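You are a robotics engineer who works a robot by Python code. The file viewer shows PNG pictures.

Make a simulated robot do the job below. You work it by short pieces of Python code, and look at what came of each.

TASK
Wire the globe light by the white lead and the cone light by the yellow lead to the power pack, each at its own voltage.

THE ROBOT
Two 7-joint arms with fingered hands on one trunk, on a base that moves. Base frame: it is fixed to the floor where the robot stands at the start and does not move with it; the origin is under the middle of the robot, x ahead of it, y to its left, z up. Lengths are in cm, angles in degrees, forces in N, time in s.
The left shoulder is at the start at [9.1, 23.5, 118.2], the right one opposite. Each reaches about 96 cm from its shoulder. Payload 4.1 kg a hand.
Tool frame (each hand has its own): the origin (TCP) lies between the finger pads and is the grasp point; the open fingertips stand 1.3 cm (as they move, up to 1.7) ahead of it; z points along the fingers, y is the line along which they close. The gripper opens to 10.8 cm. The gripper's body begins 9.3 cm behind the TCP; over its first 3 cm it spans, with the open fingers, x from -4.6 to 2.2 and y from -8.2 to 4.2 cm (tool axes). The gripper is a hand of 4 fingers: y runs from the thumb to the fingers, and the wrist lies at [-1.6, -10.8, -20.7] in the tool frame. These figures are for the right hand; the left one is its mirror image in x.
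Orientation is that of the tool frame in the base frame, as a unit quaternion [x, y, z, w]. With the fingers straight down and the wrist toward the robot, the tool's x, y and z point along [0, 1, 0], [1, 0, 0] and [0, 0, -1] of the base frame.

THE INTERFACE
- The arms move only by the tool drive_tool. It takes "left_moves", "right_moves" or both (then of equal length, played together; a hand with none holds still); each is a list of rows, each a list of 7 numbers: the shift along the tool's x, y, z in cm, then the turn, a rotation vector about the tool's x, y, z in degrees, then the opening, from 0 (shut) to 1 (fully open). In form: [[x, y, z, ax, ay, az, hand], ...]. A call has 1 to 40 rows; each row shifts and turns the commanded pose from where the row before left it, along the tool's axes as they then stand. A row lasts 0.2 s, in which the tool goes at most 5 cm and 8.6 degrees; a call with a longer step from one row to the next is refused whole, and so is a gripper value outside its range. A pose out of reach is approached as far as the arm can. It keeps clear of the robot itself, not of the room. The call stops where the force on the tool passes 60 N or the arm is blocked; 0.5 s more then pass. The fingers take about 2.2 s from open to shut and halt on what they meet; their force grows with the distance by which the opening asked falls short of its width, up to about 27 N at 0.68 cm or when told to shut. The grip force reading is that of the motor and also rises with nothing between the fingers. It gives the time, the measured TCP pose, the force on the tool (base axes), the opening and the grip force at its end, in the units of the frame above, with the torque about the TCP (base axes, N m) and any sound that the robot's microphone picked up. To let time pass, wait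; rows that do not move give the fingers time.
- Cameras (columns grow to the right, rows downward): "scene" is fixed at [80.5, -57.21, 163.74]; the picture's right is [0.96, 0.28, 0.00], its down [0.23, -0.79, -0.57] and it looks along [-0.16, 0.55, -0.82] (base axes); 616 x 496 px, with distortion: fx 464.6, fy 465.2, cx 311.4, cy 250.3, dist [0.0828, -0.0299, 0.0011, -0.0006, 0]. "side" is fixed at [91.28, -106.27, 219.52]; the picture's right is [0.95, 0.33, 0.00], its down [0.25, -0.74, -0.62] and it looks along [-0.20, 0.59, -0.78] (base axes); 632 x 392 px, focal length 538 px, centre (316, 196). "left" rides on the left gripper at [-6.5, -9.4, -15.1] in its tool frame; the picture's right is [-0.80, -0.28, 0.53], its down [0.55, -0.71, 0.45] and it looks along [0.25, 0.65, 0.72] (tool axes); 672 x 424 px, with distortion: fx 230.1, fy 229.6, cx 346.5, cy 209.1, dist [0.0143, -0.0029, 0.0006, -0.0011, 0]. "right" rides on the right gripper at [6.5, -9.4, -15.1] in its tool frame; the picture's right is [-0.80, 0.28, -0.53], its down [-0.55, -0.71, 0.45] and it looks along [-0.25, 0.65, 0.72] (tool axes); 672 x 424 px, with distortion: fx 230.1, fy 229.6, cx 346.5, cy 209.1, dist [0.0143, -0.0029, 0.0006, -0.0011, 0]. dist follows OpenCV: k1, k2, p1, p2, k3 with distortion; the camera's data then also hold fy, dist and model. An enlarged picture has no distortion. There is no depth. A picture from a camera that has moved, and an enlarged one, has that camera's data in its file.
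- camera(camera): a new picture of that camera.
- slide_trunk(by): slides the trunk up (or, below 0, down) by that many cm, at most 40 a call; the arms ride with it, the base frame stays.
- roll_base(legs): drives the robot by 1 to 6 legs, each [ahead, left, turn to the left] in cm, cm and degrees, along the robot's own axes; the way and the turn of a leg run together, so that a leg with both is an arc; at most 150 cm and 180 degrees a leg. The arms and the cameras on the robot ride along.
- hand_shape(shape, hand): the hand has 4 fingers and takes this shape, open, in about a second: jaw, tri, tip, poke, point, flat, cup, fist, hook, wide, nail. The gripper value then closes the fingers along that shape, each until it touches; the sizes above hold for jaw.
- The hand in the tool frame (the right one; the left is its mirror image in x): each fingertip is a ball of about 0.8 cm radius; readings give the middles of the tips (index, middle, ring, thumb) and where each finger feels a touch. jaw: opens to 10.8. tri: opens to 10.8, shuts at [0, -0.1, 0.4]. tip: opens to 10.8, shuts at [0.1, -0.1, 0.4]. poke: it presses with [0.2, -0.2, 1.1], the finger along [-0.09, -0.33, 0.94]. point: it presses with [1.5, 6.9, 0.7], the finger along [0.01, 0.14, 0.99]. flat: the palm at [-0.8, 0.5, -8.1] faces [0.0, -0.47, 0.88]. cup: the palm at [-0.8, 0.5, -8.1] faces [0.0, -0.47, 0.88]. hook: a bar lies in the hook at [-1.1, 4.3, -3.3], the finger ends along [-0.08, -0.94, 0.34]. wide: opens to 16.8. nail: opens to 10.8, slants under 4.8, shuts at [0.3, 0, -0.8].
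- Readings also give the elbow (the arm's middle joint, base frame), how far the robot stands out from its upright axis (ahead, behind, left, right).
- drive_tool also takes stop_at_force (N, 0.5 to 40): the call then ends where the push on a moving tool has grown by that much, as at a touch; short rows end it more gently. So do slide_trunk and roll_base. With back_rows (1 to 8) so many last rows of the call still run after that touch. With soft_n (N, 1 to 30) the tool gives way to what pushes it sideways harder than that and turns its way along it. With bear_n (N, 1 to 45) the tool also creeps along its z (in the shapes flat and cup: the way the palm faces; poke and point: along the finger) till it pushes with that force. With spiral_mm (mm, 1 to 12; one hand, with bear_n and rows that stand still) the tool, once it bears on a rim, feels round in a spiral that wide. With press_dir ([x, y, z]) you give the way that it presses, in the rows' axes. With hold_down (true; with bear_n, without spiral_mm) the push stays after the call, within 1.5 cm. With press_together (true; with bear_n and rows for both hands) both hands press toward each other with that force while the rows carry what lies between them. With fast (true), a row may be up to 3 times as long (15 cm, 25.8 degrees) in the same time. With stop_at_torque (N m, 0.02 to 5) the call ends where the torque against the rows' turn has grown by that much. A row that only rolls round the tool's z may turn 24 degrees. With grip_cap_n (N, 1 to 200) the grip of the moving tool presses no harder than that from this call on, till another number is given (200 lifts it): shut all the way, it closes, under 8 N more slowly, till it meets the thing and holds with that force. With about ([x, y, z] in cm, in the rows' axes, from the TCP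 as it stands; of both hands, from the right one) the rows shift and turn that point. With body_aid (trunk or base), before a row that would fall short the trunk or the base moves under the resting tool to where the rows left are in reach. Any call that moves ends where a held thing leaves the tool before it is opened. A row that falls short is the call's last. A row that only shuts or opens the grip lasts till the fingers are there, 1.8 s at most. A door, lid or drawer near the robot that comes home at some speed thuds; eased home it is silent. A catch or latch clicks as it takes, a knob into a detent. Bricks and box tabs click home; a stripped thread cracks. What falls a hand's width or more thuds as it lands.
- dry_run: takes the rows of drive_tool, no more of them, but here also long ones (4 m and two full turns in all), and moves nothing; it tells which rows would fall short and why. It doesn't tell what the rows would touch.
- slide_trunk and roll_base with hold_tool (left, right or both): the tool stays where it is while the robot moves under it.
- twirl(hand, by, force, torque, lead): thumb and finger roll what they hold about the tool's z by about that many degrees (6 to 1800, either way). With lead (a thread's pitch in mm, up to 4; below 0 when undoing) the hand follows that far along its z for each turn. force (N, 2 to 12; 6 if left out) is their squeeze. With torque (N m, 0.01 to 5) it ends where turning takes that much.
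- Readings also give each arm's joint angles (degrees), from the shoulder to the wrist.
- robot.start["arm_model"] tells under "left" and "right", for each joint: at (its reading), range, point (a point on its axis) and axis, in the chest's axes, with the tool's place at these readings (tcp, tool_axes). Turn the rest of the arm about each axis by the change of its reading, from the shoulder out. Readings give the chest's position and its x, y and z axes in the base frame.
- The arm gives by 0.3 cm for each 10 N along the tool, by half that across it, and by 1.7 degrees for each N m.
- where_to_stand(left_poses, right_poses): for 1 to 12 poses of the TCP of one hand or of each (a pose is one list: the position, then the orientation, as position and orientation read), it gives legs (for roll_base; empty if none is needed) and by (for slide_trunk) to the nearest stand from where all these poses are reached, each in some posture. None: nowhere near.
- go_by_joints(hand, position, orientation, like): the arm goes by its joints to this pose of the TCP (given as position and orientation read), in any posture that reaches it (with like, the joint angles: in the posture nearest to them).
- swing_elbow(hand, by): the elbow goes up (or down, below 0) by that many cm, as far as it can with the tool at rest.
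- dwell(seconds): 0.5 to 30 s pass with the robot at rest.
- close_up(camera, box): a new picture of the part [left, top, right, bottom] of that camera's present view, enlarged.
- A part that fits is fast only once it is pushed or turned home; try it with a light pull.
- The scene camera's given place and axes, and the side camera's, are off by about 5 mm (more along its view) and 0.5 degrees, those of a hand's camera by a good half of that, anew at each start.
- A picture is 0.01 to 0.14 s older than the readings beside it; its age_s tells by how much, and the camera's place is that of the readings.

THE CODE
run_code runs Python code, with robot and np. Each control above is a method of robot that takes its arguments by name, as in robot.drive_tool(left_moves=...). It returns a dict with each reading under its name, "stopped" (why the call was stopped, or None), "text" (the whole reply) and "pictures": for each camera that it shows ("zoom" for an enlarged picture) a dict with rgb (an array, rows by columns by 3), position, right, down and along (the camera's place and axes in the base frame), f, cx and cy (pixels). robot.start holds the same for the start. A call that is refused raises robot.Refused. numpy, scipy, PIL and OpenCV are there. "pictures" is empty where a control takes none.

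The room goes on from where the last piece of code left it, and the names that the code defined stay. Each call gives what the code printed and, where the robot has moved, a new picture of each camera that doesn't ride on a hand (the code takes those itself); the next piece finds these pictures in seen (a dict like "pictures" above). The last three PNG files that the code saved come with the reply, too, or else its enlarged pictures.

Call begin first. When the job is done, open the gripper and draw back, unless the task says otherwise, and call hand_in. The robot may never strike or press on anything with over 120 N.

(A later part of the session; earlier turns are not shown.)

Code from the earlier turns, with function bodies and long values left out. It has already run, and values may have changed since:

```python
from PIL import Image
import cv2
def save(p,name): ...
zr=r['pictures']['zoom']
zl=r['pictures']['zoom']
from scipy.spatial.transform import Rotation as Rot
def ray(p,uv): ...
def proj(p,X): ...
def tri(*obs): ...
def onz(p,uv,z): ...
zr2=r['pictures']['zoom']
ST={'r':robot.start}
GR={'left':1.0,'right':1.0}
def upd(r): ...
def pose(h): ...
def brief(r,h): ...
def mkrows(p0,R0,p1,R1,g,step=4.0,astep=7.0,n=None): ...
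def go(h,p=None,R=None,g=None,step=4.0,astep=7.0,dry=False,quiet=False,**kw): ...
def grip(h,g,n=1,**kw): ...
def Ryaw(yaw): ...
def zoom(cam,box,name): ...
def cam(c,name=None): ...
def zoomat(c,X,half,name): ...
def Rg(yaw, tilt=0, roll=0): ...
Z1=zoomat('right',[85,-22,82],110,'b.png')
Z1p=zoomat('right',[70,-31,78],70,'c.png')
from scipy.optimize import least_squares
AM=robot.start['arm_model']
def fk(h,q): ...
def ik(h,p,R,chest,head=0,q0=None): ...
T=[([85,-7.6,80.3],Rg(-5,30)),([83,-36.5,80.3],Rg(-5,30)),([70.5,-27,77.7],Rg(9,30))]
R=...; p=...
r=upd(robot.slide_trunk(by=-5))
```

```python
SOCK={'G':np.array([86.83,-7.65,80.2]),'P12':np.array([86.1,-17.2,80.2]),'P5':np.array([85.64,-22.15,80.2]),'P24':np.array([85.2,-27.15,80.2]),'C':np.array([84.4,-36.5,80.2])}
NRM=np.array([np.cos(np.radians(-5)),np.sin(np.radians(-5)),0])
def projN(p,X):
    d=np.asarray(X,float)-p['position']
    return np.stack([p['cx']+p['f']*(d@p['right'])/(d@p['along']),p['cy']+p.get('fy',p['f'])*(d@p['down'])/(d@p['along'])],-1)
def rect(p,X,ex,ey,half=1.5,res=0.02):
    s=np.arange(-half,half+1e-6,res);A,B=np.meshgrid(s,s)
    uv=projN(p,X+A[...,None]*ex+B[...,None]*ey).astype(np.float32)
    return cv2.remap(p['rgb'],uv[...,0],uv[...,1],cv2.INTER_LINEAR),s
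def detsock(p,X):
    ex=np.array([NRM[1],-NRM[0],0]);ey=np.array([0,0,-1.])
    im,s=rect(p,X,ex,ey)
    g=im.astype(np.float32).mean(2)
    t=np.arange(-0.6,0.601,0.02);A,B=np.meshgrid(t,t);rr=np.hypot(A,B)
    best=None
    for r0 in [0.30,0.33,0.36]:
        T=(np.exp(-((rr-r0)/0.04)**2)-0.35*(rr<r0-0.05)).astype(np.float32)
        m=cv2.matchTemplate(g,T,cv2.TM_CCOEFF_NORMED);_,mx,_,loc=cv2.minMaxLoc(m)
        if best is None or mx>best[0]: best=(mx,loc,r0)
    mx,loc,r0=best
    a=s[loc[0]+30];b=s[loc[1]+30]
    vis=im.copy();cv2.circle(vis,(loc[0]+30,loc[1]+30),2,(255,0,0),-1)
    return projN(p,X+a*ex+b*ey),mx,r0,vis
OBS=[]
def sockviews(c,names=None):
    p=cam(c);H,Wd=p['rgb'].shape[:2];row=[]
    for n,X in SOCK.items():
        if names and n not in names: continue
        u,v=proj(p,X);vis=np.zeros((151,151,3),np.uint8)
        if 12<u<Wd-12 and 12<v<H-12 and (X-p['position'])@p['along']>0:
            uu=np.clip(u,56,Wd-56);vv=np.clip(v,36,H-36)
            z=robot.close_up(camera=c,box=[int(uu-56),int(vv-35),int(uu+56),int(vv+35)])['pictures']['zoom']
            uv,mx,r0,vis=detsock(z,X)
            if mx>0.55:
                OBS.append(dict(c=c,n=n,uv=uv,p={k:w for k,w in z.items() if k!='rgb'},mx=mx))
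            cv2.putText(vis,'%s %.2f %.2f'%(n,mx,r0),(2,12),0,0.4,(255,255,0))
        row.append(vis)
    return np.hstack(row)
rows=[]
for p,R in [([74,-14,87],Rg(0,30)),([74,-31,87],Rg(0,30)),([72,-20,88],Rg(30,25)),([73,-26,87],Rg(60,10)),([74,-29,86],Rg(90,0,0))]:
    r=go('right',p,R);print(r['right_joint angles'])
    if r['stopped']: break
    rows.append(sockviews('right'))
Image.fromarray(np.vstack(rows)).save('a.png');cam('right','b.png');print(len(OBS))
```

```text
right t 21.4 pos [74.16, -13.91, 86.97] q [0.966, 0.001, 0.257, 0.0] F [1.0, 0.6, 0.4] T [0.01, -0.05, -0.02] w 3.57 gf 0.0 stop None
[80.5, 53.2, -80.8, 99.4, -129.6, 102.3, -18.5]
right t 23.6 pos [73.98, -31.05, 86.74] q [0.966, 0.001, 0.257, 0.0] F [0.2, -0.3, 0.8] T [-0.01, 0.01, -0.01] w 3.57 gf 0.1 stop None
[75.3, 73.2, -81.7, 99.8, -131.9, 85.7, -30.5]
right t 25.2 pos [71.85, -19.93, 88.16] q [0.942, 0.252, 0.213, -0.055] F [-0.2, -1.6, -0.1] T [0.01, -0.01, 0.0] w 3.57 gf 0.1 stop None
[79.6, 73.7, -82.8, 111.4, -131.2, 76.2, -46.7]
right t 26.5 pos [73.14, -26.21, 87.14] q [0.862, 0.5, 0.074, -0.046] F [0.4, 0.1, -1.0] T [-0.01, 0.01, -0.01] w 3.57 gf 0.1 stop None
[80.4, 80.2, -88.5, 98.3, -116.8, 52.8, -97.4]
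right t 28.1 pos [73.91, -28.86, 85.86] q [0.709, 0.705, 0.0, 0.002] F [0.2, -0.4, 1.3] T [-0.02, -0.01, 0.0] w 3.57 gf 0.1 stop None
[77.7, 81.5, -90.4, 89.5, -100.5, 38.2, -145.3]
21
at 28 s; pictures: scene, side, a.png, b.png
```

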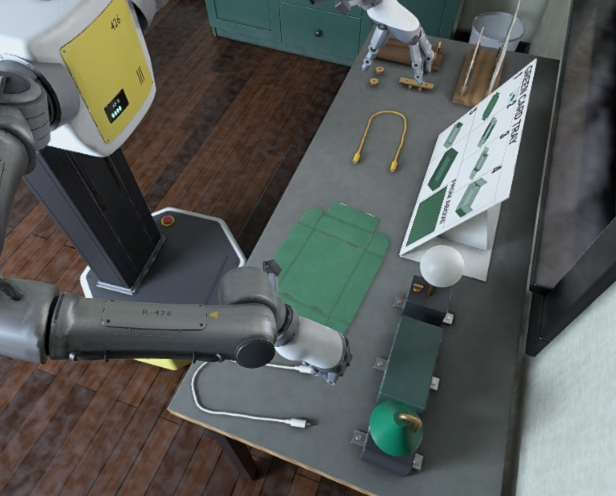

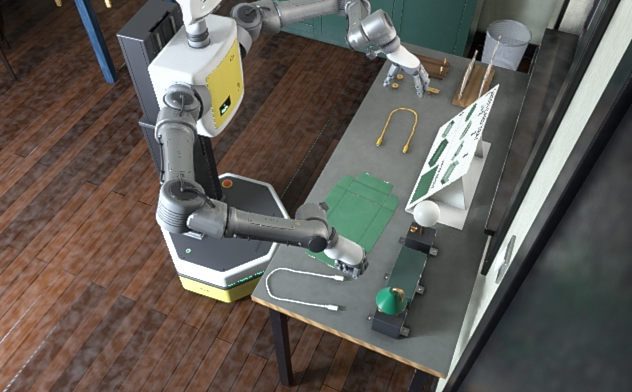

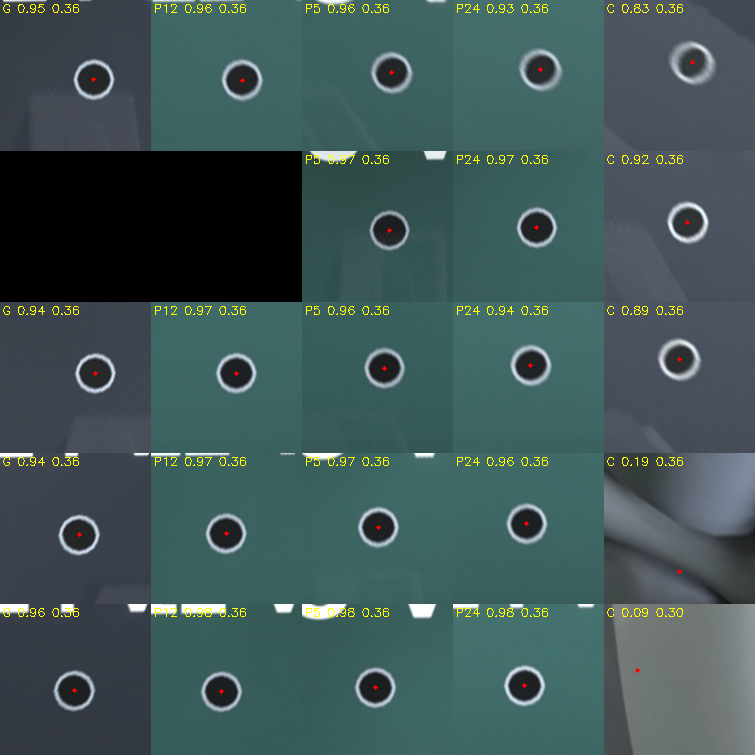

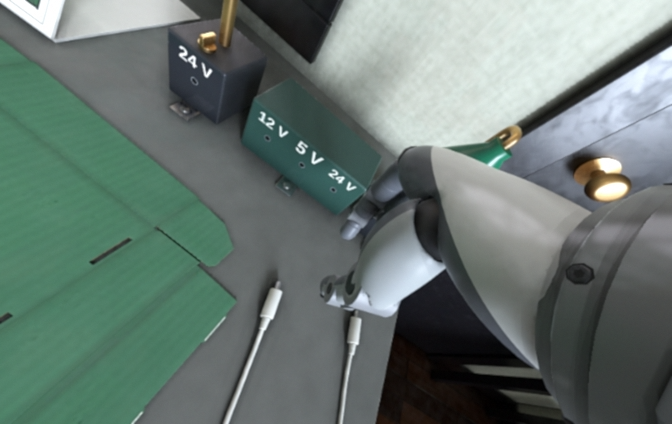

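```python
CAL={'right':np.zeros(6),'left':np.zeros(6)}
def corr(p,c,x=None):
    x=CAL[c] if x is None else x
    M=np.array([p['right'],p['down'],p['along']],float).T
    U,_,Vt=np.linalg.svd(M);M=U@Vt
    q=dict(p);q['position']=np.array(p['position'])+M@x[:3]
    M2=M@Rot.from_rotvec(np.radians(x[3:])).as_matrix()
    q['right'],q['down'],q['along']=M2.T
    return q
def BA():
    names=list(SOCK)
    def res(x):
        cal={'right':x[:6],'left':x[6:12]};out=[]
        for o in OBS:
            X=x[12+3*names.index(o['n']):][:3];q=corr(o['p'],o['c'],cal[o['c']])
            d=(X-q['position'])@q['along']
            out+=list((projN(q,X)-o['uv'])/q['f']*d/0.04)
        return np.r_[out,x[:3]/0.3,x[3:6]/0.3,x[6:9]/0.3,x[9:12]/0.3]
    s=least_squares(res,np.r_[CAL['right'],CAL['left'],np.concatenate([SOCK[n] for n in names])],loss='soft_l1')
    CAL['right']=s.x[:6];CAL['left']=s.x[6:12]
    sd=np.sqrt(np.diag(np.linalg.inv(s.jac.T@s.jac)))
    for i,n in enumerate(names): SOCK[n]=s.x[12+3*i:][:3];print(n,SOCK[n],sd[12+3*i:][:3])
    print(CAL,sd[:12]);print('res cm',s.fun[:-12].reshape(-1,2).T*0.04)
BA()
d=SOCK['G']-SOCK['C'];print(np.degrees(np.arctan2(d[0],d[1])));d=SOCK['P12']-SOCK['P24'];print(np.degrees(np.arctan2(d[0],d[1])))
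A1=zoomat('right',[71,-27.3,77.4],56,'a.png')
r=go('right',[70,-27.4,85],Rg(8,30))
A2=zoomat('right',[71,-27.3,77.4],56,'b.png')
```

```text
G [86.74 -8.   79.87] [0.07 0.06 0.2 ]
P12 [ 85.89 -17.41  79.98] [0.07 0.05 0.18]
P5 [ 85.49 -22.35  80.  ] [0.07 0.05 0.17]
P24 [ 85.03 -27.27  80.07] [0.07 0.06 0.18]
C [ 84.14 -36.46  80.25] [0.1  0.13 0.21]
{'right': array([ 0.05,  0.  ,  0.17, -0.49,  0.07,  0.01]), 'left': array([-0., -0.,  0., -0., -0., -0.])} [0.11 0.15 0.15 0.26 0.2  0.18 0.3  0.3  0.3  0.3  0.3  0.3 ]
res cm [[ 0.   -0.02 -0.02 -0.03 -0.01  0.    0.01 -0.01 -0.04  0.    0.02  0.03  0.01  0.09  0.03  0.01 -0.01 -0.01 -0.   -0.   -0.  ]
 [-0.02 -0.02 -0.01 -0.01 -0.02 -0.   -0.02 -0.    0.09  0.06  0.03  0.02  0.03  0.    0.01  0.01  0.02 -0.01 -0.02 -0.03 -0.03]]
5.221195319231812
5.005031968568958
right t 31.1 pos [70.04, -27.45, 85.15] q [0.964, 0.068, 0.256, -0.02] F [-0.9, 0.0, 0.5] T [0.02, -0.03, -0.02] w 3.57 gf 0.0 stop None
at 31 s; pictures: scene, side, a.png, b.png
```

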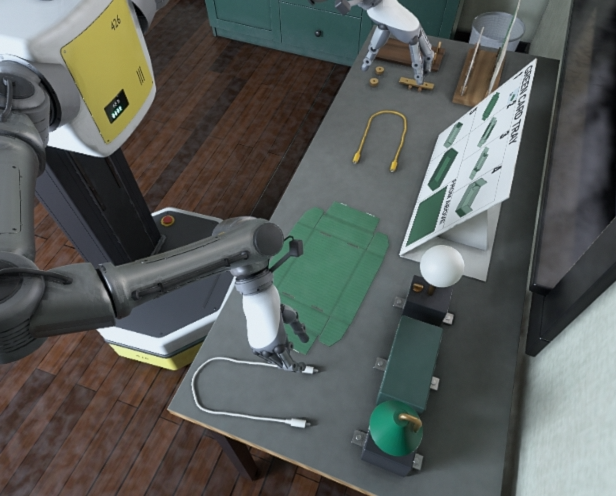

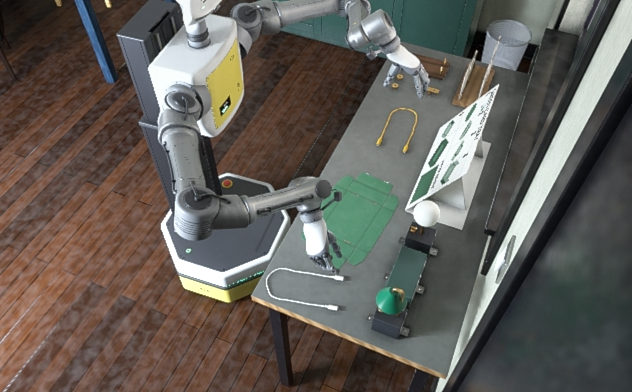

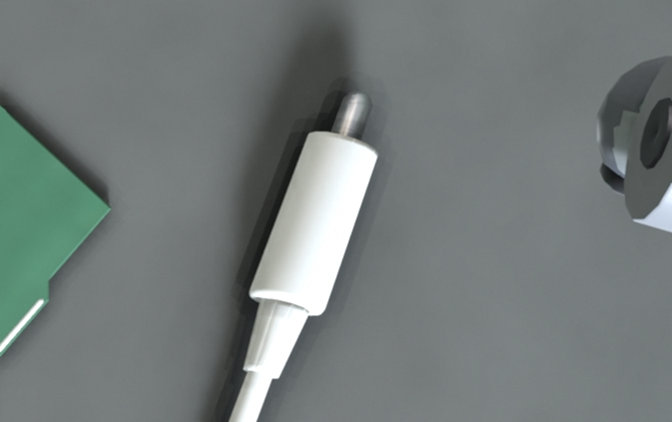

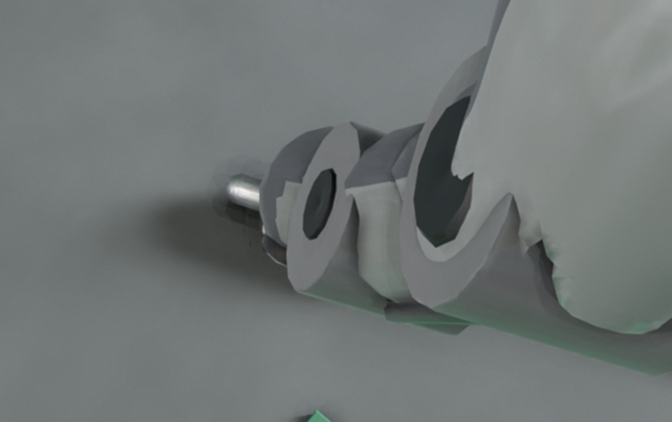

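```python
def BA(show=True):
    names=list(SOCK)
    def res(x):
        cal={'right':x[:6],'left':x[6:12]};out=[]
        for o in OBS:
            X=x[12+3*names.index(o['n']):][:3];q=corr(o['p'],o['c'],cal[o['c']])
            d=(X-q['position'])@q['along']
            out+=list((projN(q,X)-o['uv'])/q['f']*d/0.04)
        z=x[12:].reshape(-1,3)[:,2]
        return np.r_[out,x[:12]/0.3,(z-z.mean())/0.02]
    s=least_squares(res,np.r_[CAL['right'],CAL['left'],np.concatenate([SOCK[n] for n in names])],loss='soft_l1')
    CAL['right']=s.x[:6];CAL['left']=s.x[6:12]
    sd=np.sqrt(np.diag(np.linalg.inv(s.jac.T@s.jac)))
    for i,n in enumerate(names): SOCK[n]=s.x[12+3*i:][:3];print(n,SOCK[n],sd[12+3*i:][:3])
    print(CAL,sd[:12]);print('res cm',s.fun[:-17].reshape(-1,2).T*0.04)
BA()
r=go('right',[67,-31.5,84],Rg(8,30))
A3=zoomat('right',[71,-27.3,77.4],56,'b.png')
cr=lambda p:corr(p,'right')
print(tri((cr(A1),(359,93)),(cr(A2),(227,187)),(cr(Z1p),(185,318))))
```

```text
G [86.69 -8.01 80.07] [0.07 0.07 0.17]
P12 [ 85.88 -17.4   80.08] [0.06 0.05 0.17]
P5 [ 85.49 -22.34  80.08] [0.06 0.05 0.17]
P24 [ 85.06 -27.27  80.08] [0.06 0.05 0.17]
C [ 84.26 -36.63  80.08] [0.07 0.07 0.17]
{'right': array([ 0.19, -0.13,  0.15, -0.69, -0.18,  0.07]), 'left': array([-0.,  0., -0., -0.,  0.,  0.])} [0.11 0.13 0.15 0.21 0.19 0.17 0.3  0.3  0.3  0.3  0.3  0.3 ]
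res cm [[ 0.01 -0.02 -0.03 -0.04 -0.04  0.01  0.   -0.   -0.03  0.    0.02  0.03  0.03  0.09  0.02  0.01 -0.01 -0.02 -0.    0.    0.01]
 [-0.07 -0.02 -0.01 -0.    0.01  0.   -0.01 -0.01  0.06  0.05  0.03  0.02  0.03 -0.    0.02  0.01  0.02 -0.06 -0.03 -0.03 -0.02]]
right t 31.9 pos [67.01, -31.38, 83.79] q [0.963, 0.068, 0.26, -0.02] F [0.0, -0.4, 0.9] T [0.0, 0.02, 0.0] w 3.57 gf 0.1 stop None
(array([ 73.06, -27.08,  76.49]), array([0.05, 0.06, 0.03]))
at 32 s; pictures: scene, side, b.png
```

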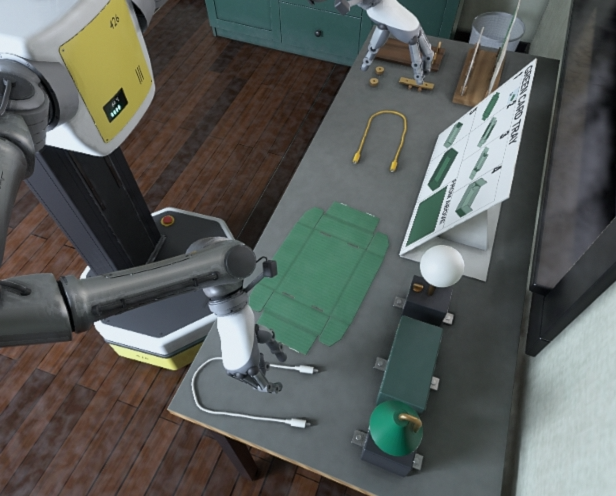

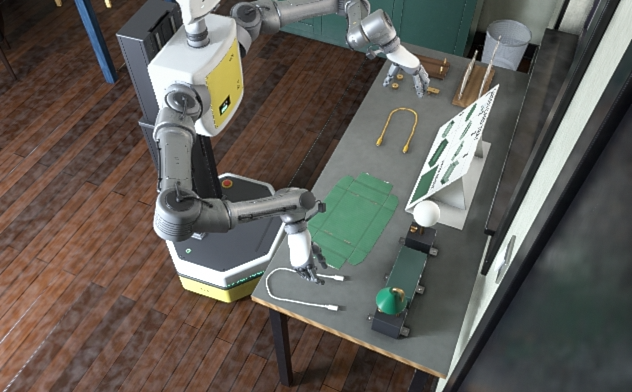

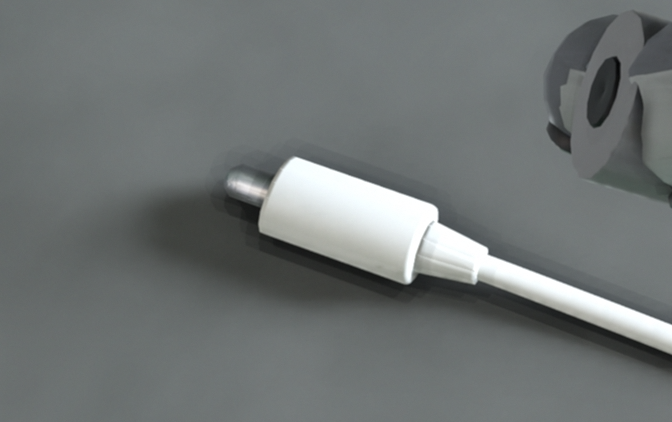

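```python
pts={}
for n,a,b in [('tip',(359,93),(225,179)),('front',(343,146),(277,194)),('back',(288,301),(423,246)),('relief',(260,375),(482,266))]:
    X,e=tri((cr(A1),a),(cr(A3),b));pts[n]=X;print(n,X,e)
q=cr(A3);print('dia',np.hypot(293-260,157-231)/q['f']*((pts['front']-q['position'])@q['along']),'pin',32/q['f']*((pts['front']-q['position'])@q['along']))
r=go('right',[69,-32.3,79.5],Rg(8,30),g=0.2)
r=go('right',[69,-32.3,76],step=0.25,stop_at_force=2.0)
print(r['text'])
def tipsW(h):
    p,R=pose(h);return p+R.apply(np.array(ST['r'][h+'_fingertips']))
print(tipsW('right'))
r=go('right',pose('right')[0]+[0,0,4])
```

```text
tip [ 73.31 -27.23  75.82] [0.01 0.01]
front [ 72.41 -27.43  75.72] [0.01 0.01]
back [ 70.22 -28.2   73.69] [0.02 0.02]
relief [ 68.84 -28.1   74.86] [0. 0.]
dia 1.388556020770797 pin 0.5483981979210812
right t 32.8 pos [69.0, -32.47, 79.64] q [0.964, 0.065, 0.259, -0.015] F [0.0, -0.2, 0.5] T [-0.01, 0.01, 0.01] w 2.37 gf 12.5 stop None
right t 35.5 pos [69.1, -32.29, 77.41] q [0.964, 0.065, 0.259, -0.016] F [-0.3, 0.4, 0.8] T [0.0, 0.04, -0.01] w 2.14 gf 0.0 stop stopped in row 11 (right hand): the force on the tool changed by as much as was asked; the commanded pose now lies on the row's line, as far along as the tool got
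clock: 35.5
left_position: [73.06, 31.87, 102.59]
left_orientation: [0.707, 0.707, 0.0, -0.001]
left_force: [-0.4, -0.3, 0.4]
left_torque: [-0.01, 0.01, -0.03]
left_gripper_width: 10.76
left_gripper_force: 0.0
left_shape: jaw
left_fingertips: [[-0.9, 6.09, 0.43], [1.0, 6.11, 0.34], [2.84, 6.2, 0.05], [0.71, -6.1, 0.24]]
left_joint angles: [70.8, 60.5, -51.8, 119.6, 59.7, -89.6, 69.6]
left_elbow: [44.59, 60.97, 112.95]
right_position: [69.1, -32.29, 77.41]
right_orientation: [0.964, 0.065, 0.259, -0.016]
right_force: [-0.3, 0.4, 0.8]
right_torque: [0.0, 0.04, -0.01]
right_gripper_width: 2.14
right_gripper_force: 0.0
right_shape: tip
right_fingertips: [[-0.05, 1.84, 0.49], [-0.85, -0.34, -5.09], [-2.67, -0.78, -5.94], [-0.1, -1.94, 0.31]]
right_touch: [-, -, -, [-0.72, -2.11, 1.25]]
right_joint angles: [62.9, 75.4, -82.1, 106.5, -143.8, 77.1, -26.2]
right_elbow: [36.44, -44.28, 112.57]
right joints allow a turn about the tool's z of: [360.0, -30.0]
trunk travel left (down, up): [-62.4, 31.6]
robot x, y, heading: [7.06, 12.02, -0.0]
stands out: [74.2, 28.9, 56.5, 64.1]
chest position: [7.53, 12.0, 111.77]
chest axes: [[1.0, -0.0004, -0.004], [0.0004, 1.0, 0.0005], [0.004, -0.0005, 1.0]]
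stopped in row 11 (right hand): the force on the tool changed by as much as was asked; the commanded pose now lies on the row's line, as far along as the tool got
[[ 69.55 -34.09  76.97]
 [ 65.8  -32.38  81.39]
 [ 63.76 -32.21  81.21]
 [ 68.91 -30.36  77.09]]
right t 36.2 pos [69.03, -32.3, 81.44] q [0.964, 0.065, 0.259, -0.015] F [0.2, 0.7, -0.4] T [0.02, 0.03, 0.01] w 2.17 gf 0.1 stop None
at 36 s; pictures: scene, side
```

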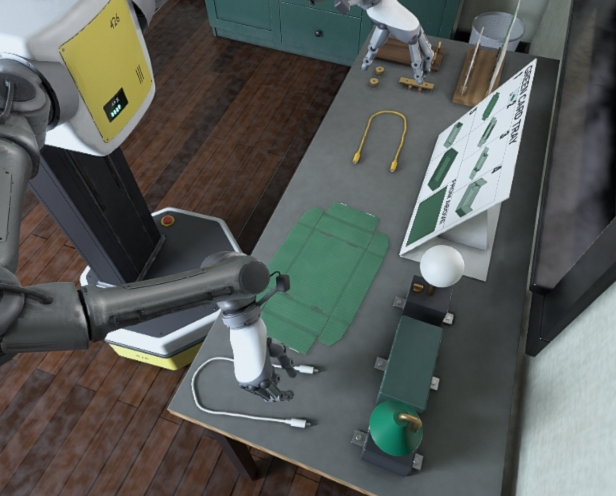

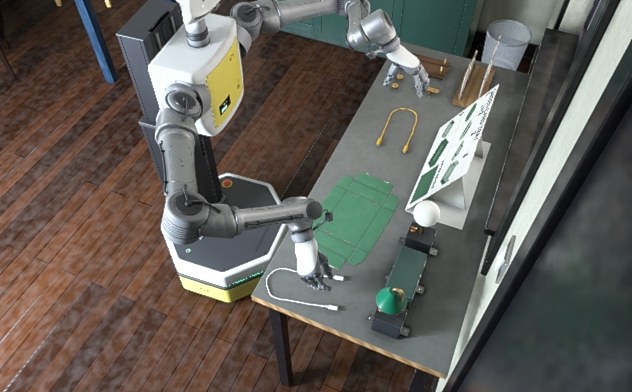

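```python
ZT=76.0
for n,a,b in [('tip',(359,93),(225,179)),('front',(343,146),(277,194)),('back',(288,301),(423,246)),('relief',(260,375),(482,266))]:
    Xa=onz(cr(A1),a,76.7);Xb=onz(cr(A3),b,76.7);pts[n]=(Xa+Xb)/2;print(n,Xa,Xb)
ax=pts['front']-pts['back'];print(np.linalg.norm(ax));ax/=np.linalg.norm(ax);yaw=np.degrees(np.arctan2(ax[1],ax[0]));print(yaw,np.linalg.norm(pts['tip']-pts['front']))
def settle(h,p,R,tol=0.06,n=3):
    for i in range(n):
        p0,R0=pose(h)
        if np.linalg.norm(p-p0)<tol and np.degrees((R0.inv()*R).magnitude())<0.3: break
        go(h,p,R,quiet=True)
    brief(ST['r'],h)
R=Rg(yaw,30)
gp=pts['front']-ax*1.55  # pinch point on the body
off=R.apply([0,-0.05,0.4]);tc=gp-off;print(gp,tc)
r=go('right',[tc[0],tc[1],81.5],R,g=0.28)
settle('right',np.array([tc[0],tc[1],78.6]),R)
B1=zoomat('right',gp,56,'a.png');zoomat('scene',gp,51,'b.png')
print(tipsW('right'))
```

```text
tip [ 73.03 -27.08  76.7 ] [ 72.96 -27.06  76.7 ]
front [ 72.13 -27.24  76.7 ] [ 72.06 -27.23  76.7 ]
back [ 69.65 -27.58  76.7 ] [ 69.47 -27.57  76.7 ]
relief [ 68.57 -27.7   76.7 ] [ 68.46 -27.72  76.7 ]
2.549193979201676
7.563400850001974 0.9202533915930455
[ 70.56 -27.44  76.7 ] [ 70.36 -27.52  77.05]
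right t 37.3 pos [70.37, -27.66, 81.4] q [0.964, 0.065, 0.259, -0.015] F [0.3, 0.0, 0.4] T [-0.02, 0.02, 0.03] w 2.94 gf 0.0 stop None
right t 39.1 pos [70.21, -27.62, 78.46] q [0.964, 0.064, 0.257, -0.015] F [-0.3, 0.2, -0.5] T [-0.03, -0.03, 0.03] w 2.95 gf 0.1 stop None
[[ 70.71 -29.79  78.07]
 [ 66.92 -27.7   82.45]
 [ 64.88 -27.52  82.28]
 [ 69.98 -25.22  78.14]]
at 39 s; pictures: scene, side, a.png, b.png
```

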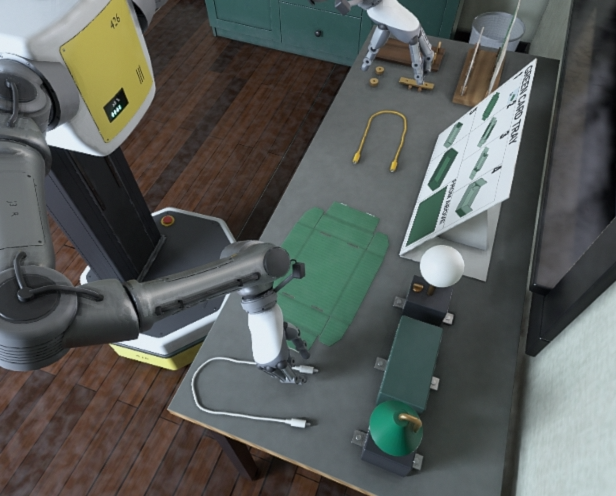

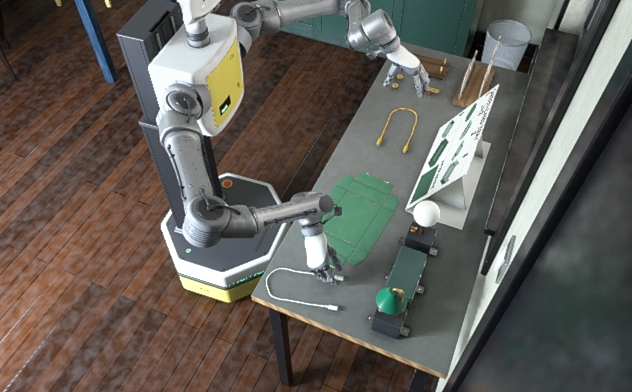

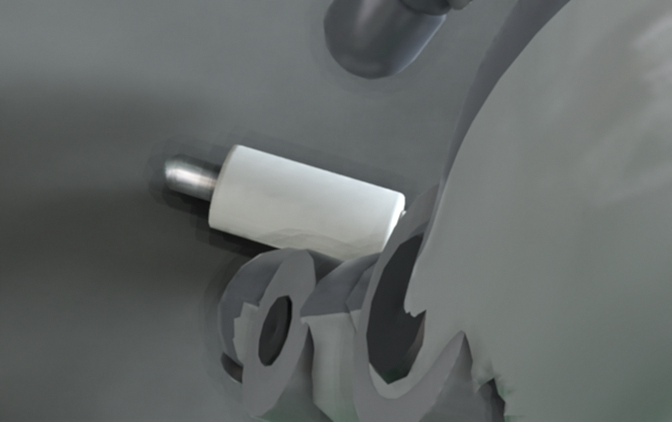

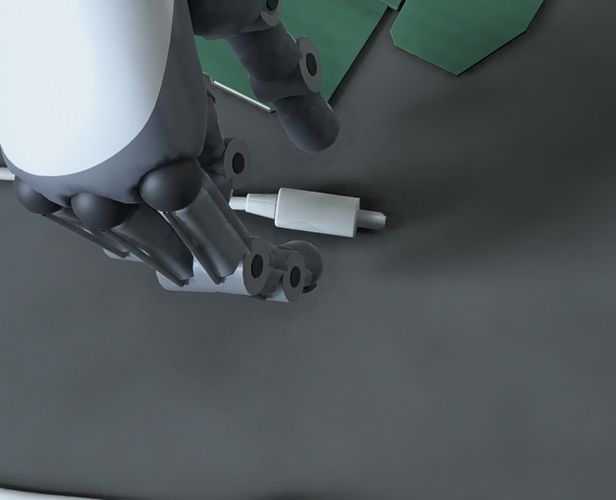

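```python
r=go('right',[70.45,-27.5,78.0],R,g=0.22)
r=go('right',[70.45,-27.5,77.0],R,step=0.15,stop_at_force=2.0);print(tipsW('right'),r.get('right_touch'))
r=grip('right',0.0,n=2,grip_cap_n=8);print(tipsW('right'),r.get('right_touch'))
zoomat('right',gp,56,'a.png')
r=grip('right',0.0,n=3,grip_cap_n=200);print(tipsW('right'),r.get('right_touch'),r['right_fingertips'])
zoomat('right',gp,56,'b.png');zoomat('scene',gp,51,'c.png')
```

```text
right t 39.7 pos [70.47, -27.41, 77.89] q [0.963, 0.063, 0.26, -0.022] F [-0.3, 0.4, -0.1] T [0.0, 0.0, -0.01] w 2.49 gf 1.5 stop None
right t 41.3 pos [70.46, -27.36, 77.48] q [0.963, 0.064, 0.261, -0.018] F [-0.2, -0.2, 0.4] T [-0.01, -0.03, 0.01] w 2.31 gf 0.1 stop stopped in row 6 (right hand): the force on the tool changed by as much as was asked; the commanded pose now lies on the row's line, as far along as the tool got
[[ 71.   -29.2   77.02]
 [ 67.07 -27.53  81.41]
 [ 65.1  -27.3   81.26]
 [ 70.23 -25.31  77.21]] [None, None, None, [-0.76, -2.24, 1.15]]
right t 43.0 pos [70.56, -27.4, 77.47] q [0.963, 0.064, 0.261, -0.018] F [0.0, 0.0, 0.6] T [-0.02, 0.0, -0.02] w 0.61 gf 7.9 stop None
[[ 71.01 -28.04  77.27]
 [ 66.87 -27.56  82.05]
 [ 64.8  -27.39  81.8 ]
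 [ 70.56 -26.14  77.28]] [[0.02, 0.2, 0.65], None, None, [-0.07, -0.75, 0.45]]
right t 44.1 pos [70.59, -27.4, 77.8] q [0.963, 0.064, 0.26, -0.016] F [0.1, 1.4, 8.5] T [0.05, -0.03, 0.02] w 0.16 gf 27.0 stop None
[[ 71.09 -27.65  77.72]
 [ 66.92 -27.46  82.1 ]
 [ 65.07 -27.39  82.09]
 [ 70.65 -26.66  77.71]] [None, None, None, [-0.05, -0.42, 0.51]] [[0.36, 0.31, 0.3], [-0.99, -0.41, -5.55], [-2.57, -0.73, -6.46], [0.09, -0.73, 0.16]]
at 44 s; pictures: scene, side, a.png, b.png, c.png
```

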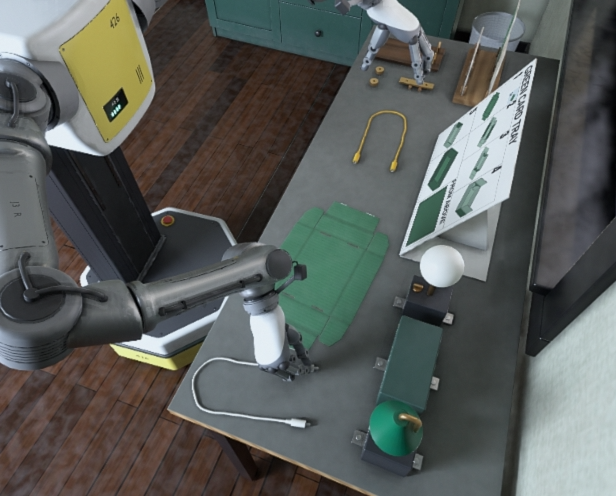

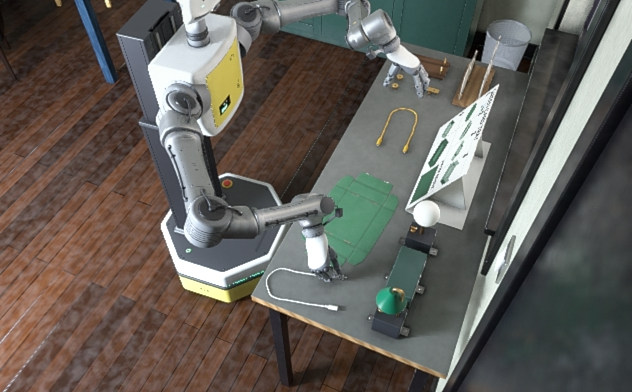

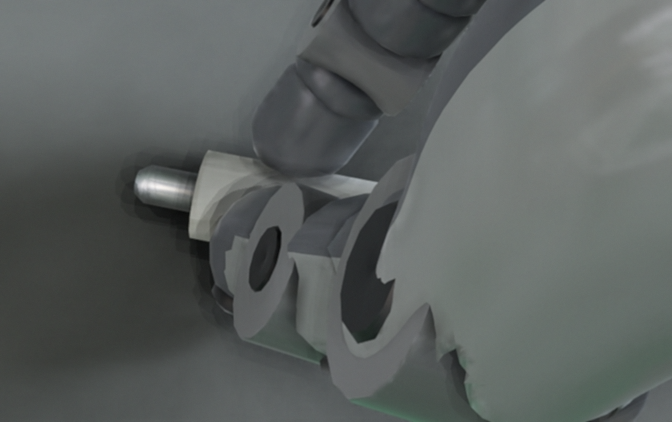

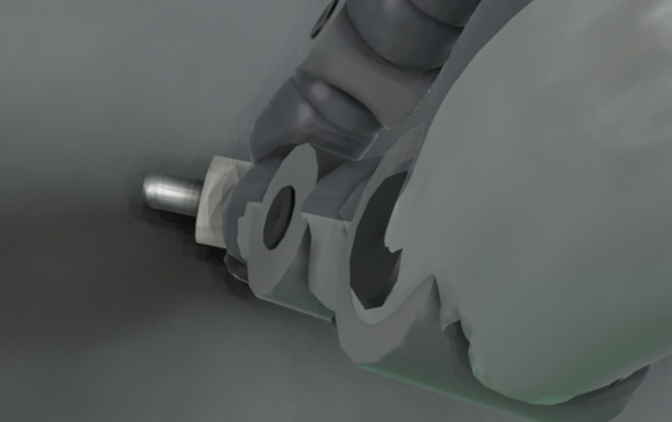

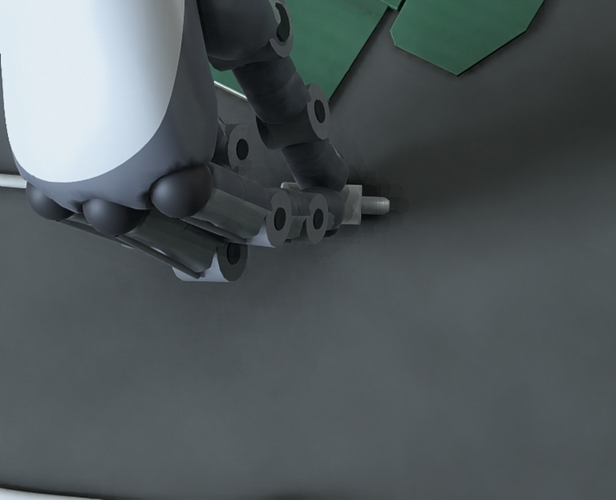

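```python
r=grip('right',0.25,n=2)
r=go('right',[70.45,-27.5,81],R)
r=upd(robot.hand_shape(shape='nail',hand='right'));GR['right']=1
for g in [0.3,0.24,0.14,0.08]:
    r=grip('right',g,n=2);print(r['right_fingertips'])
    if g==0.14:
        zoomat('right',pose('right')[0]+[0,0,0],56,'a.png');zoomat('scene',pose('right')[0],51,'b.png')
r=grip('right',0.24,n=2)
```

```text
right t 46.3 pos [70.45, -27.35, 77.91] q [0.964, 0.064, 0.258, -0.017] F [-1.0, -0.2, -0.3] T [-0.03, -0.02, 0.0] w 2.5 gf 0.1 stop None
right t 47.1 pos [70.58, -27.53, 80.46] q [0.964, 0.064, 0.258, -0.018] F [-0.2, -0.5, 0.4] T [0.01, 0.03, 0.01] w 2.5 gf 0.1 stop None
right t 50.5 pos [70.55, -27.54, 80.46] q [0.963, 0.063, 0.26, -0.016] F [0.4, 0.0, 0.1] T [0.01, 0.01, -0.01] w 3.25 gf 0.1 stop None
[[0.04, 2.42, -0.83], [-0.88, -0.41, -5.03], [-2.7, -0.81, -6.0], [-0.12, -2.36, -0.94]]
right t 51.5 pos [70.55, -27.54, 80.46] q [0.963, 0.063, 0.26, -0.016] F [-0.4, 0.1, 0.2] T [0.02, -0.01, 0.03] w 2.51 gf 0.1 stop None
[[0.13, 2.11, -0.67], [-1.02, -0.44, -5.07], [-2.66, -0.67, -5.9], [-0.01, -2.09, -0.87]]
right t 52.6 pos [70.55, -27.54, 80.46] q [0.963, 0.063, 0.26, -0.016] F [-0.2, -0.5, -0.8] T [0.0, -0.01, 0.01] w 1.55 gf 0.1 stop None
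[[0.16, 1.54, -0.78], [-1.02, -0.44, -5.07], [-2.73, -0.66, -5.94], [0.07, -1.63, -0.88]]
right t 53.7 pos [70.55, -27.54, 80.46] q [0.963, 0.063, 0.26, -0.016] F [0.1, -0.7, 0.2] T [-0.01, 0.0, 0.0] w 0.96 gf 0.1 stop None
[[0.33, 1.29, -0.82], [-0.86, -0.37, -5.08], [-2.77, -0.64, -6.0], [0.09, -1.36, -0.93]]
right t 54.7 pos [70.55, -27.54, 80.46] q [0.963, 0.063, 0.26, -0.016] F [0.3, -0.1, -0.2] T [-0.01, -0.02, 0.01] w 2.5 gf 0.0 stop None
at 55 s; pictures: scene, side, a.png, b.png
```

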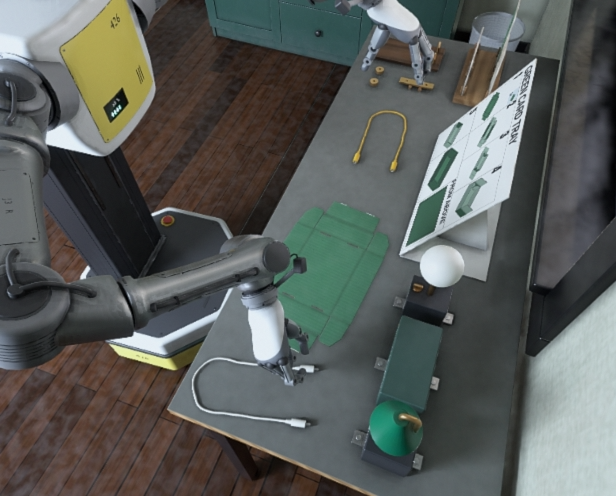

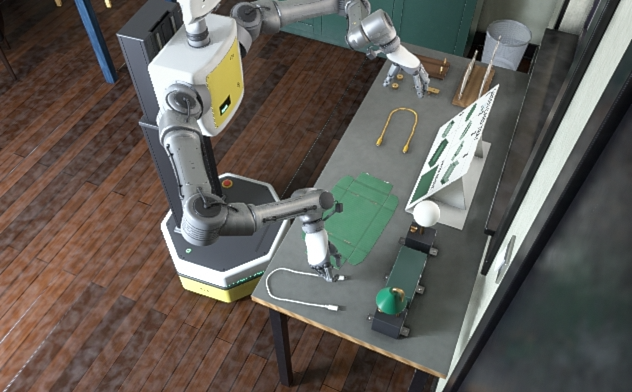

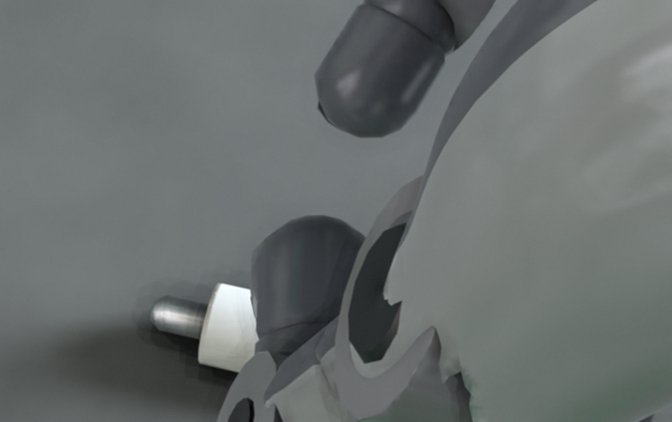

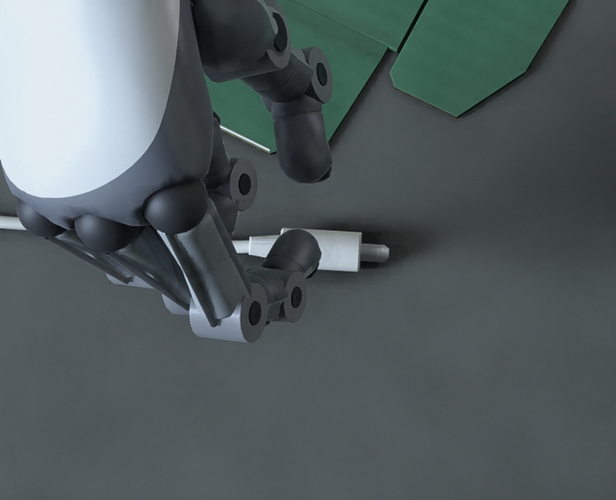

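```python
r=go('right',[68.5,-30.5,81.5],R)
A4=zoomat('right',[71,-27.3,76.7],56,'a.png')
```

```text
right t 56.0 pos [68.38, -30.71, 81.43] q [0.963, 0.063, 0.26, -0.016] F [-0.2, -0.1, 0.1] T [0.02, -0.02, 0.0] w 2.51 gf 0.1 stop None
at 56 s; pictures: scene, side, a.png
```

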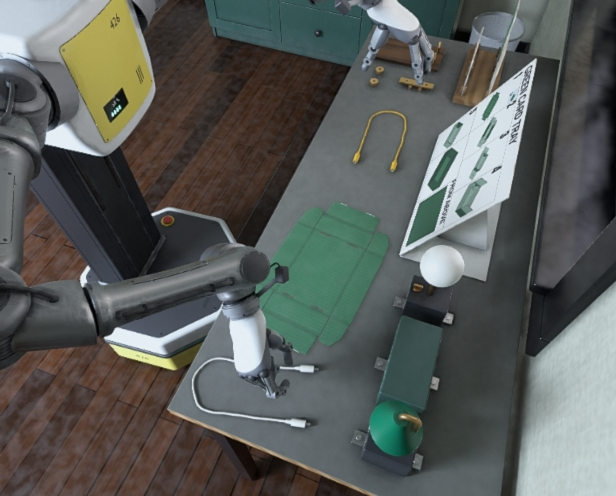

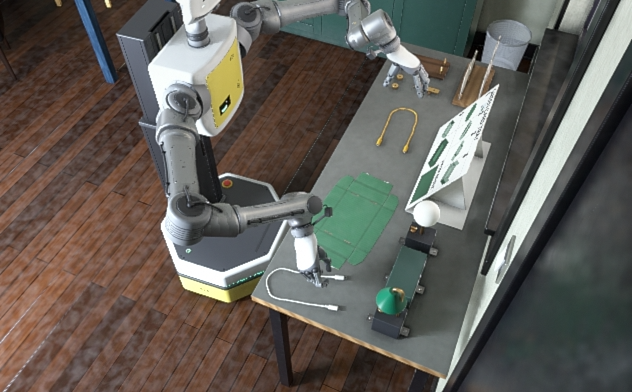

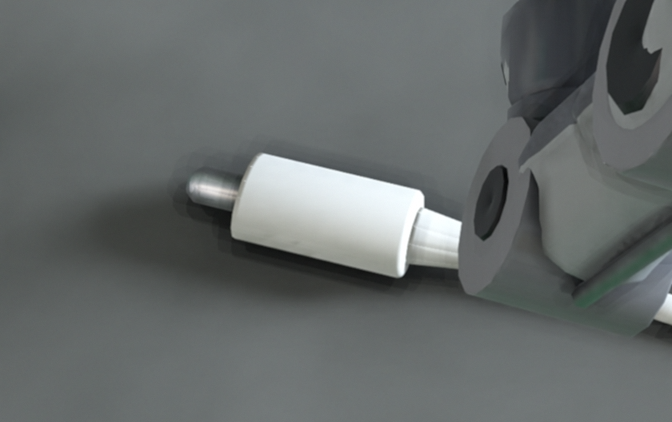

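```python
def plugpose(p,c,tip,front,back,z=76.7):
    q=corr(p,c);T,F,B=[onz(q,a,z) for a in (tip,front,back)]
    ax=T-B;ax/=np.linalg.norm(ax);yaw=np.degrees(np.arctan2(ax[1],ax[0]))
    print('tip',T,'front',F,'back',B,'yaw',round(yaw,1),'len',np.linalg.norm(T-F),np.linalg.norm(F-B))
    return (F+B)/2,ax,yaw
ctr,ax,yaw=plugpose(A4,'right',(187,186),(247,196),(412,234))
TILT=25
R=Rg(yaw,TILT)
gp=ctr-ax*0.1
tc=gp-R.apply([0.12,-0.03,-0.82]);print(gp,tc)
r=go('right',[tc[0],tc[1],80],R,g=0.26)
r=go('right',[tc[0],tc[1],77.2],R)
r=go('right',[tc[0],tc[1],75.4],R,step=0.15,stop_at_force=2.0);print(tipsW('right'),r.get('right_touch'))
dn=list(map(float,R.inv().apply([0,0,-1])))
r=grip('right',0.26,n=3,bear_n=3,press_dir=dn);print(tipsW('right'),r.get('right_touch'))
r=grip('right',0.0,n=4,grip_cap_n=5,bear_n=3,press_dir=dn);print(tipsW('right'),r.get('right_touch'),r['right_fingertips'])
zoomat('right',gp,56,'a.png');zoomat('scene',gp,51,'b.png')
```

```text
tip [ 73.02 -26.65  76.7 ] front [ 72.13 -26.9   76.7 ] back [ 69.64 -27.47  76.7 ] yaw 13.7 len 0.9221665401562185 2.55457462721178
[ 70.79 -27.21  76.7 ] [ 71.03 -27.18  75.91]
right t 57.6 pos [71.04, -27.26, 79.91] q [0.97, 0.118, 0.213, -0.026] F [0.1, 0.0, 0.6] T [0.01, 0.03, 0.02] w 2.69 gf 0.0 stop None
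right t 58.3 pos [70.94, -27.19, 77.23] q [0.969, 0.118, 0.214, -0.027] F [-1.1, -0.9, 0.3] T [-0.02, -0.01, 0.01] w 2.69 gf 0.0 stop None
right t 61.1 pos [71.2, -27.16, 76.19] q [0.969, 0.118, 0.214, -0.027] F [-0.1, 0.8, 0.1] T [0.05, -0.01, 0.0] w 2.85 gf 0.1 stop stopped in row 11 (right hand): the force on the tool changed by as much as was asked; the commanded pose now lies on the row's line, as far along as the tool got
[[ 71.52 -29.23  76.94]
 [ 68.28 -27.51  80.44]
 [ 66.16 -27.76  80.47]
 [ 70.33 -25.13  77.04]] [None, None, None, [-0.52, -1.71, -0.09]]
right t 62.1 pos [71.04, -27.04, 76.08] q [0.969, 0.118, 0.215, -0.026] F [-1.2, -0.8, 4.7] T [0.02, -0.01, 0.03] w 2.86 gf 0.0 stop None
[[ 71.35 -29.18  76.86]
 [ 68.11 -27.38  80.32]
 [ 65.99 -27.63  80.35]
 [ 70.17 -25.01  76.93]] [[-0.4, 1.77, 0.01], None, None, [-0.49, -1.66, -0.17]]
right t 63.4 pos [71.11, -27.0, 76.15] q [0.969, 0.118, 0.214, -0.026] F [-1.3, -2.2, 3.4] T [-0.04, 0.04, -0.07] w 0.82 gf 5.0 stop None
[[ 71.19 -28.21  76.87]
 [ 68.1  -27.33  80.47]
 [ 66.06 -27.59  80.43]
 [ 70.52 -25.79  77.1 ]] [[-0.09, 0.78, -0.28], None, None, [0.05, -0.61, -0.76]] [[0.11, 1.19, -0.74], [-0.9, -0.4, -5.18], [-2.77, -0.64, -6.0], [0.14, -1.32, -0.98]]
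at 63 s; pictures: scene, side, a.png, b.png
```

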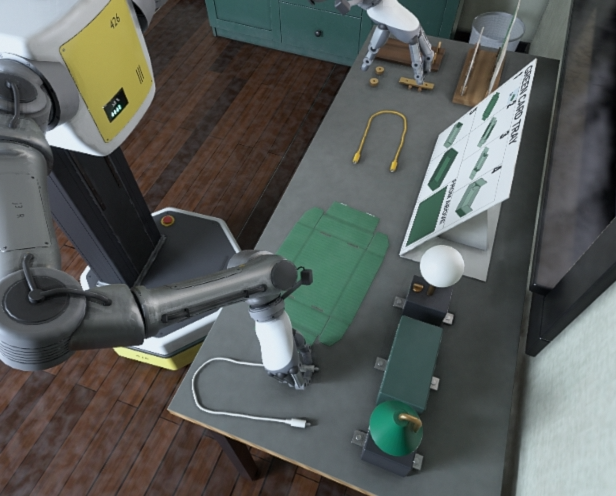

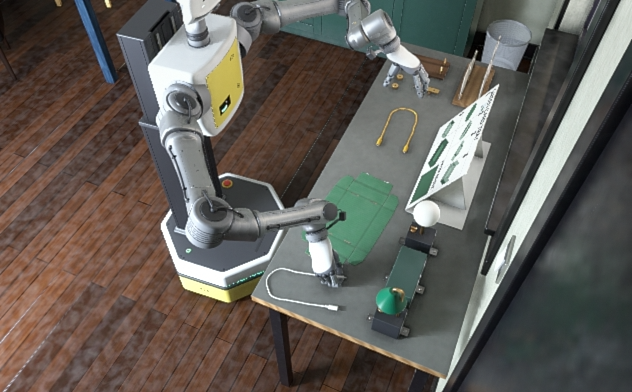

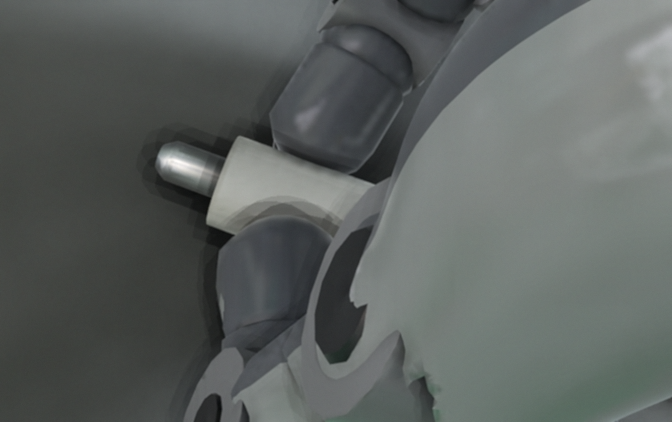

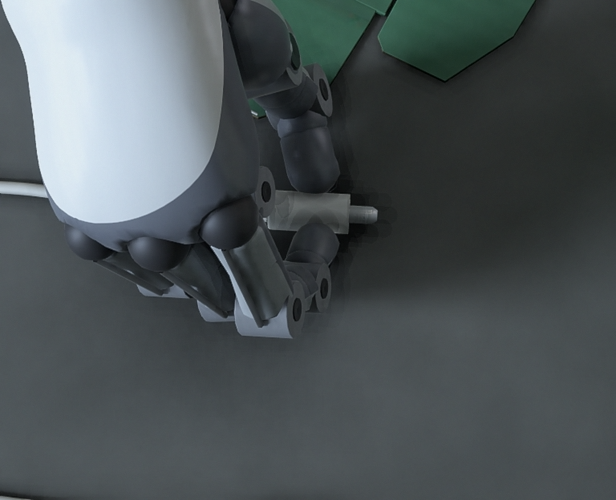

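```python
p0,_=pose('right')
r=go('right',p0+[0,0,3.2],step=0.8);print(r.get('right_touch'),r['right_fingertips'])
zoomat('right',pose('right')[0]+[0,0,0.7],56,'a.png');zoomat('scene',pose('right')[0],51,'b.png')
```

```text
right t 64.8 pos [71.15, -27.05, 79.16] q [0.97, 0.119, 0.213, -0.025] F [-0.7, -0.1, -0.2] T [0.0, 0.01, -0.03] w 0.95 gf 3.0 stop None
[[0.11, 0.65, -0.69], None, None, [0.03, -0.55, -0.65]] [[0.36, 1.27, -0.72], [-0.9, -0.27, -5.84], [-2.71, -0.63, -6.61], [0.17, -1.27, -0.91]]
at 65 s; pictures: scene, side, a.png, b.png
```

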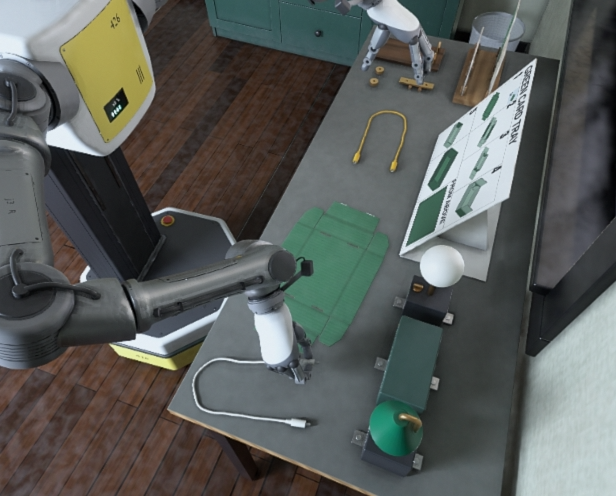

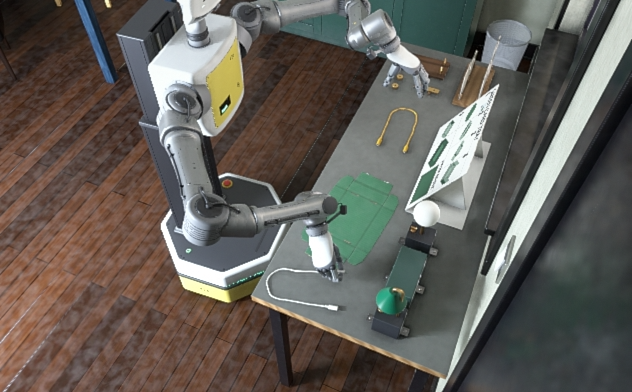

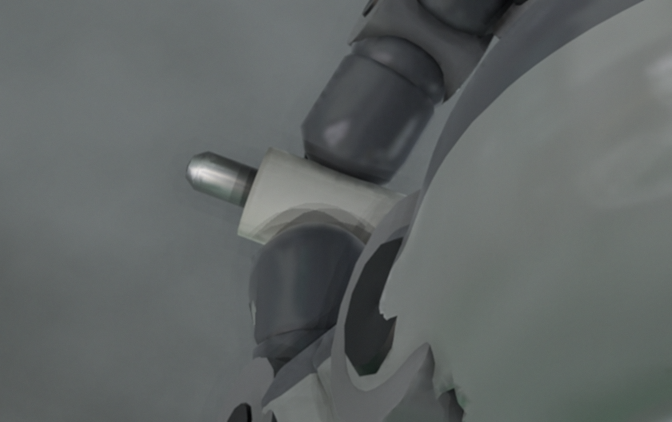

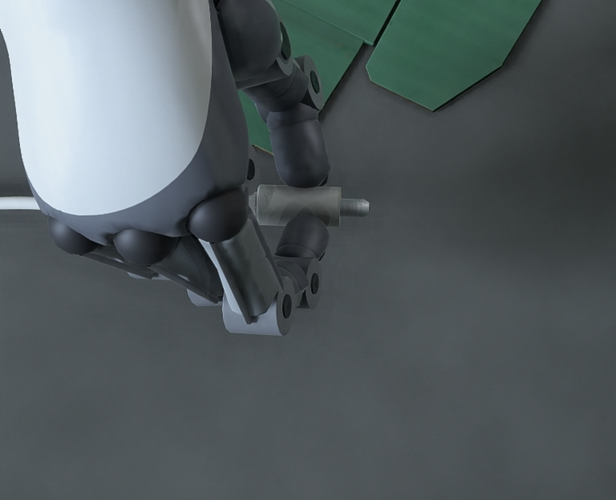

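```python
ims=[]
for cap in [8,12,16]:
    r=grip('right',0.0,n=4,grip_cap_n=cap);print(r.get('right_touch'),r['right_fingertips'])
    a=zoomat('right',pose('right')[0]+[0,0,0.7],56,'t.png');ims.append(a['rgb'][60:330,120:480])
    if r['right_gripper_width']<0.7: break
import os;os.remove('t.png')
Image.fromarray(np.hstack(ims)).save('a.png')
```

```text
right t 65.8 pos [71.15, -27.07, 79.12] q [0.97, 0.117, 0.213, -0.027] F [-1.3, -0.4, -0.9] T [-0.02, 0.01, 0.0] w 0.81 gf 3.5 stop None
[[0.16, 0.59, -0.57], None, None, [0.05, -0.57, -0.65]] [[0.38, 1.21, -0.73], [-0.87, -0.27, -5.89], [-2.69, -0.59, -6.72], [0.17, -1.27, -0.91]]
right t 66.8 pos [71.15, -27.07, 79.12] q [0.97, 0.117, 0.213, -0.027] F [0.4, 0.4, -0.1] T [0.01, 0.04, -0.01] w 0.73 gf 5.7 stop None
[[0.21, 0.61, -0.58], None, None, [0.11, -0.58, -0.72]] [[0.3, 1.09, -0.68], [-0.9, -0.17, -6.21], [-2.75, -0.47, -6.83], [0.17, -1.27, -0.91]]
right t 68.1 pos [71.15, -27.07, 79.12] q [0.97, 0.117, 0.213, -0.027] F [0.1, 0.9, 0.1] T [-0.01, -0.01, -0.03] w 0.66 gf 7.3 stop None
[[0.21, 0.47, -0.56], None, None, [0.08, -0.55, -0.77]] [[0.35, 1.09, -0.82], [-0.94, -0.2, -6.38], [-2.75, -0.56, -7.05], [0.17, -1.27, -0.91]]
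at 68 s; pictures: scene, side, a.png
```

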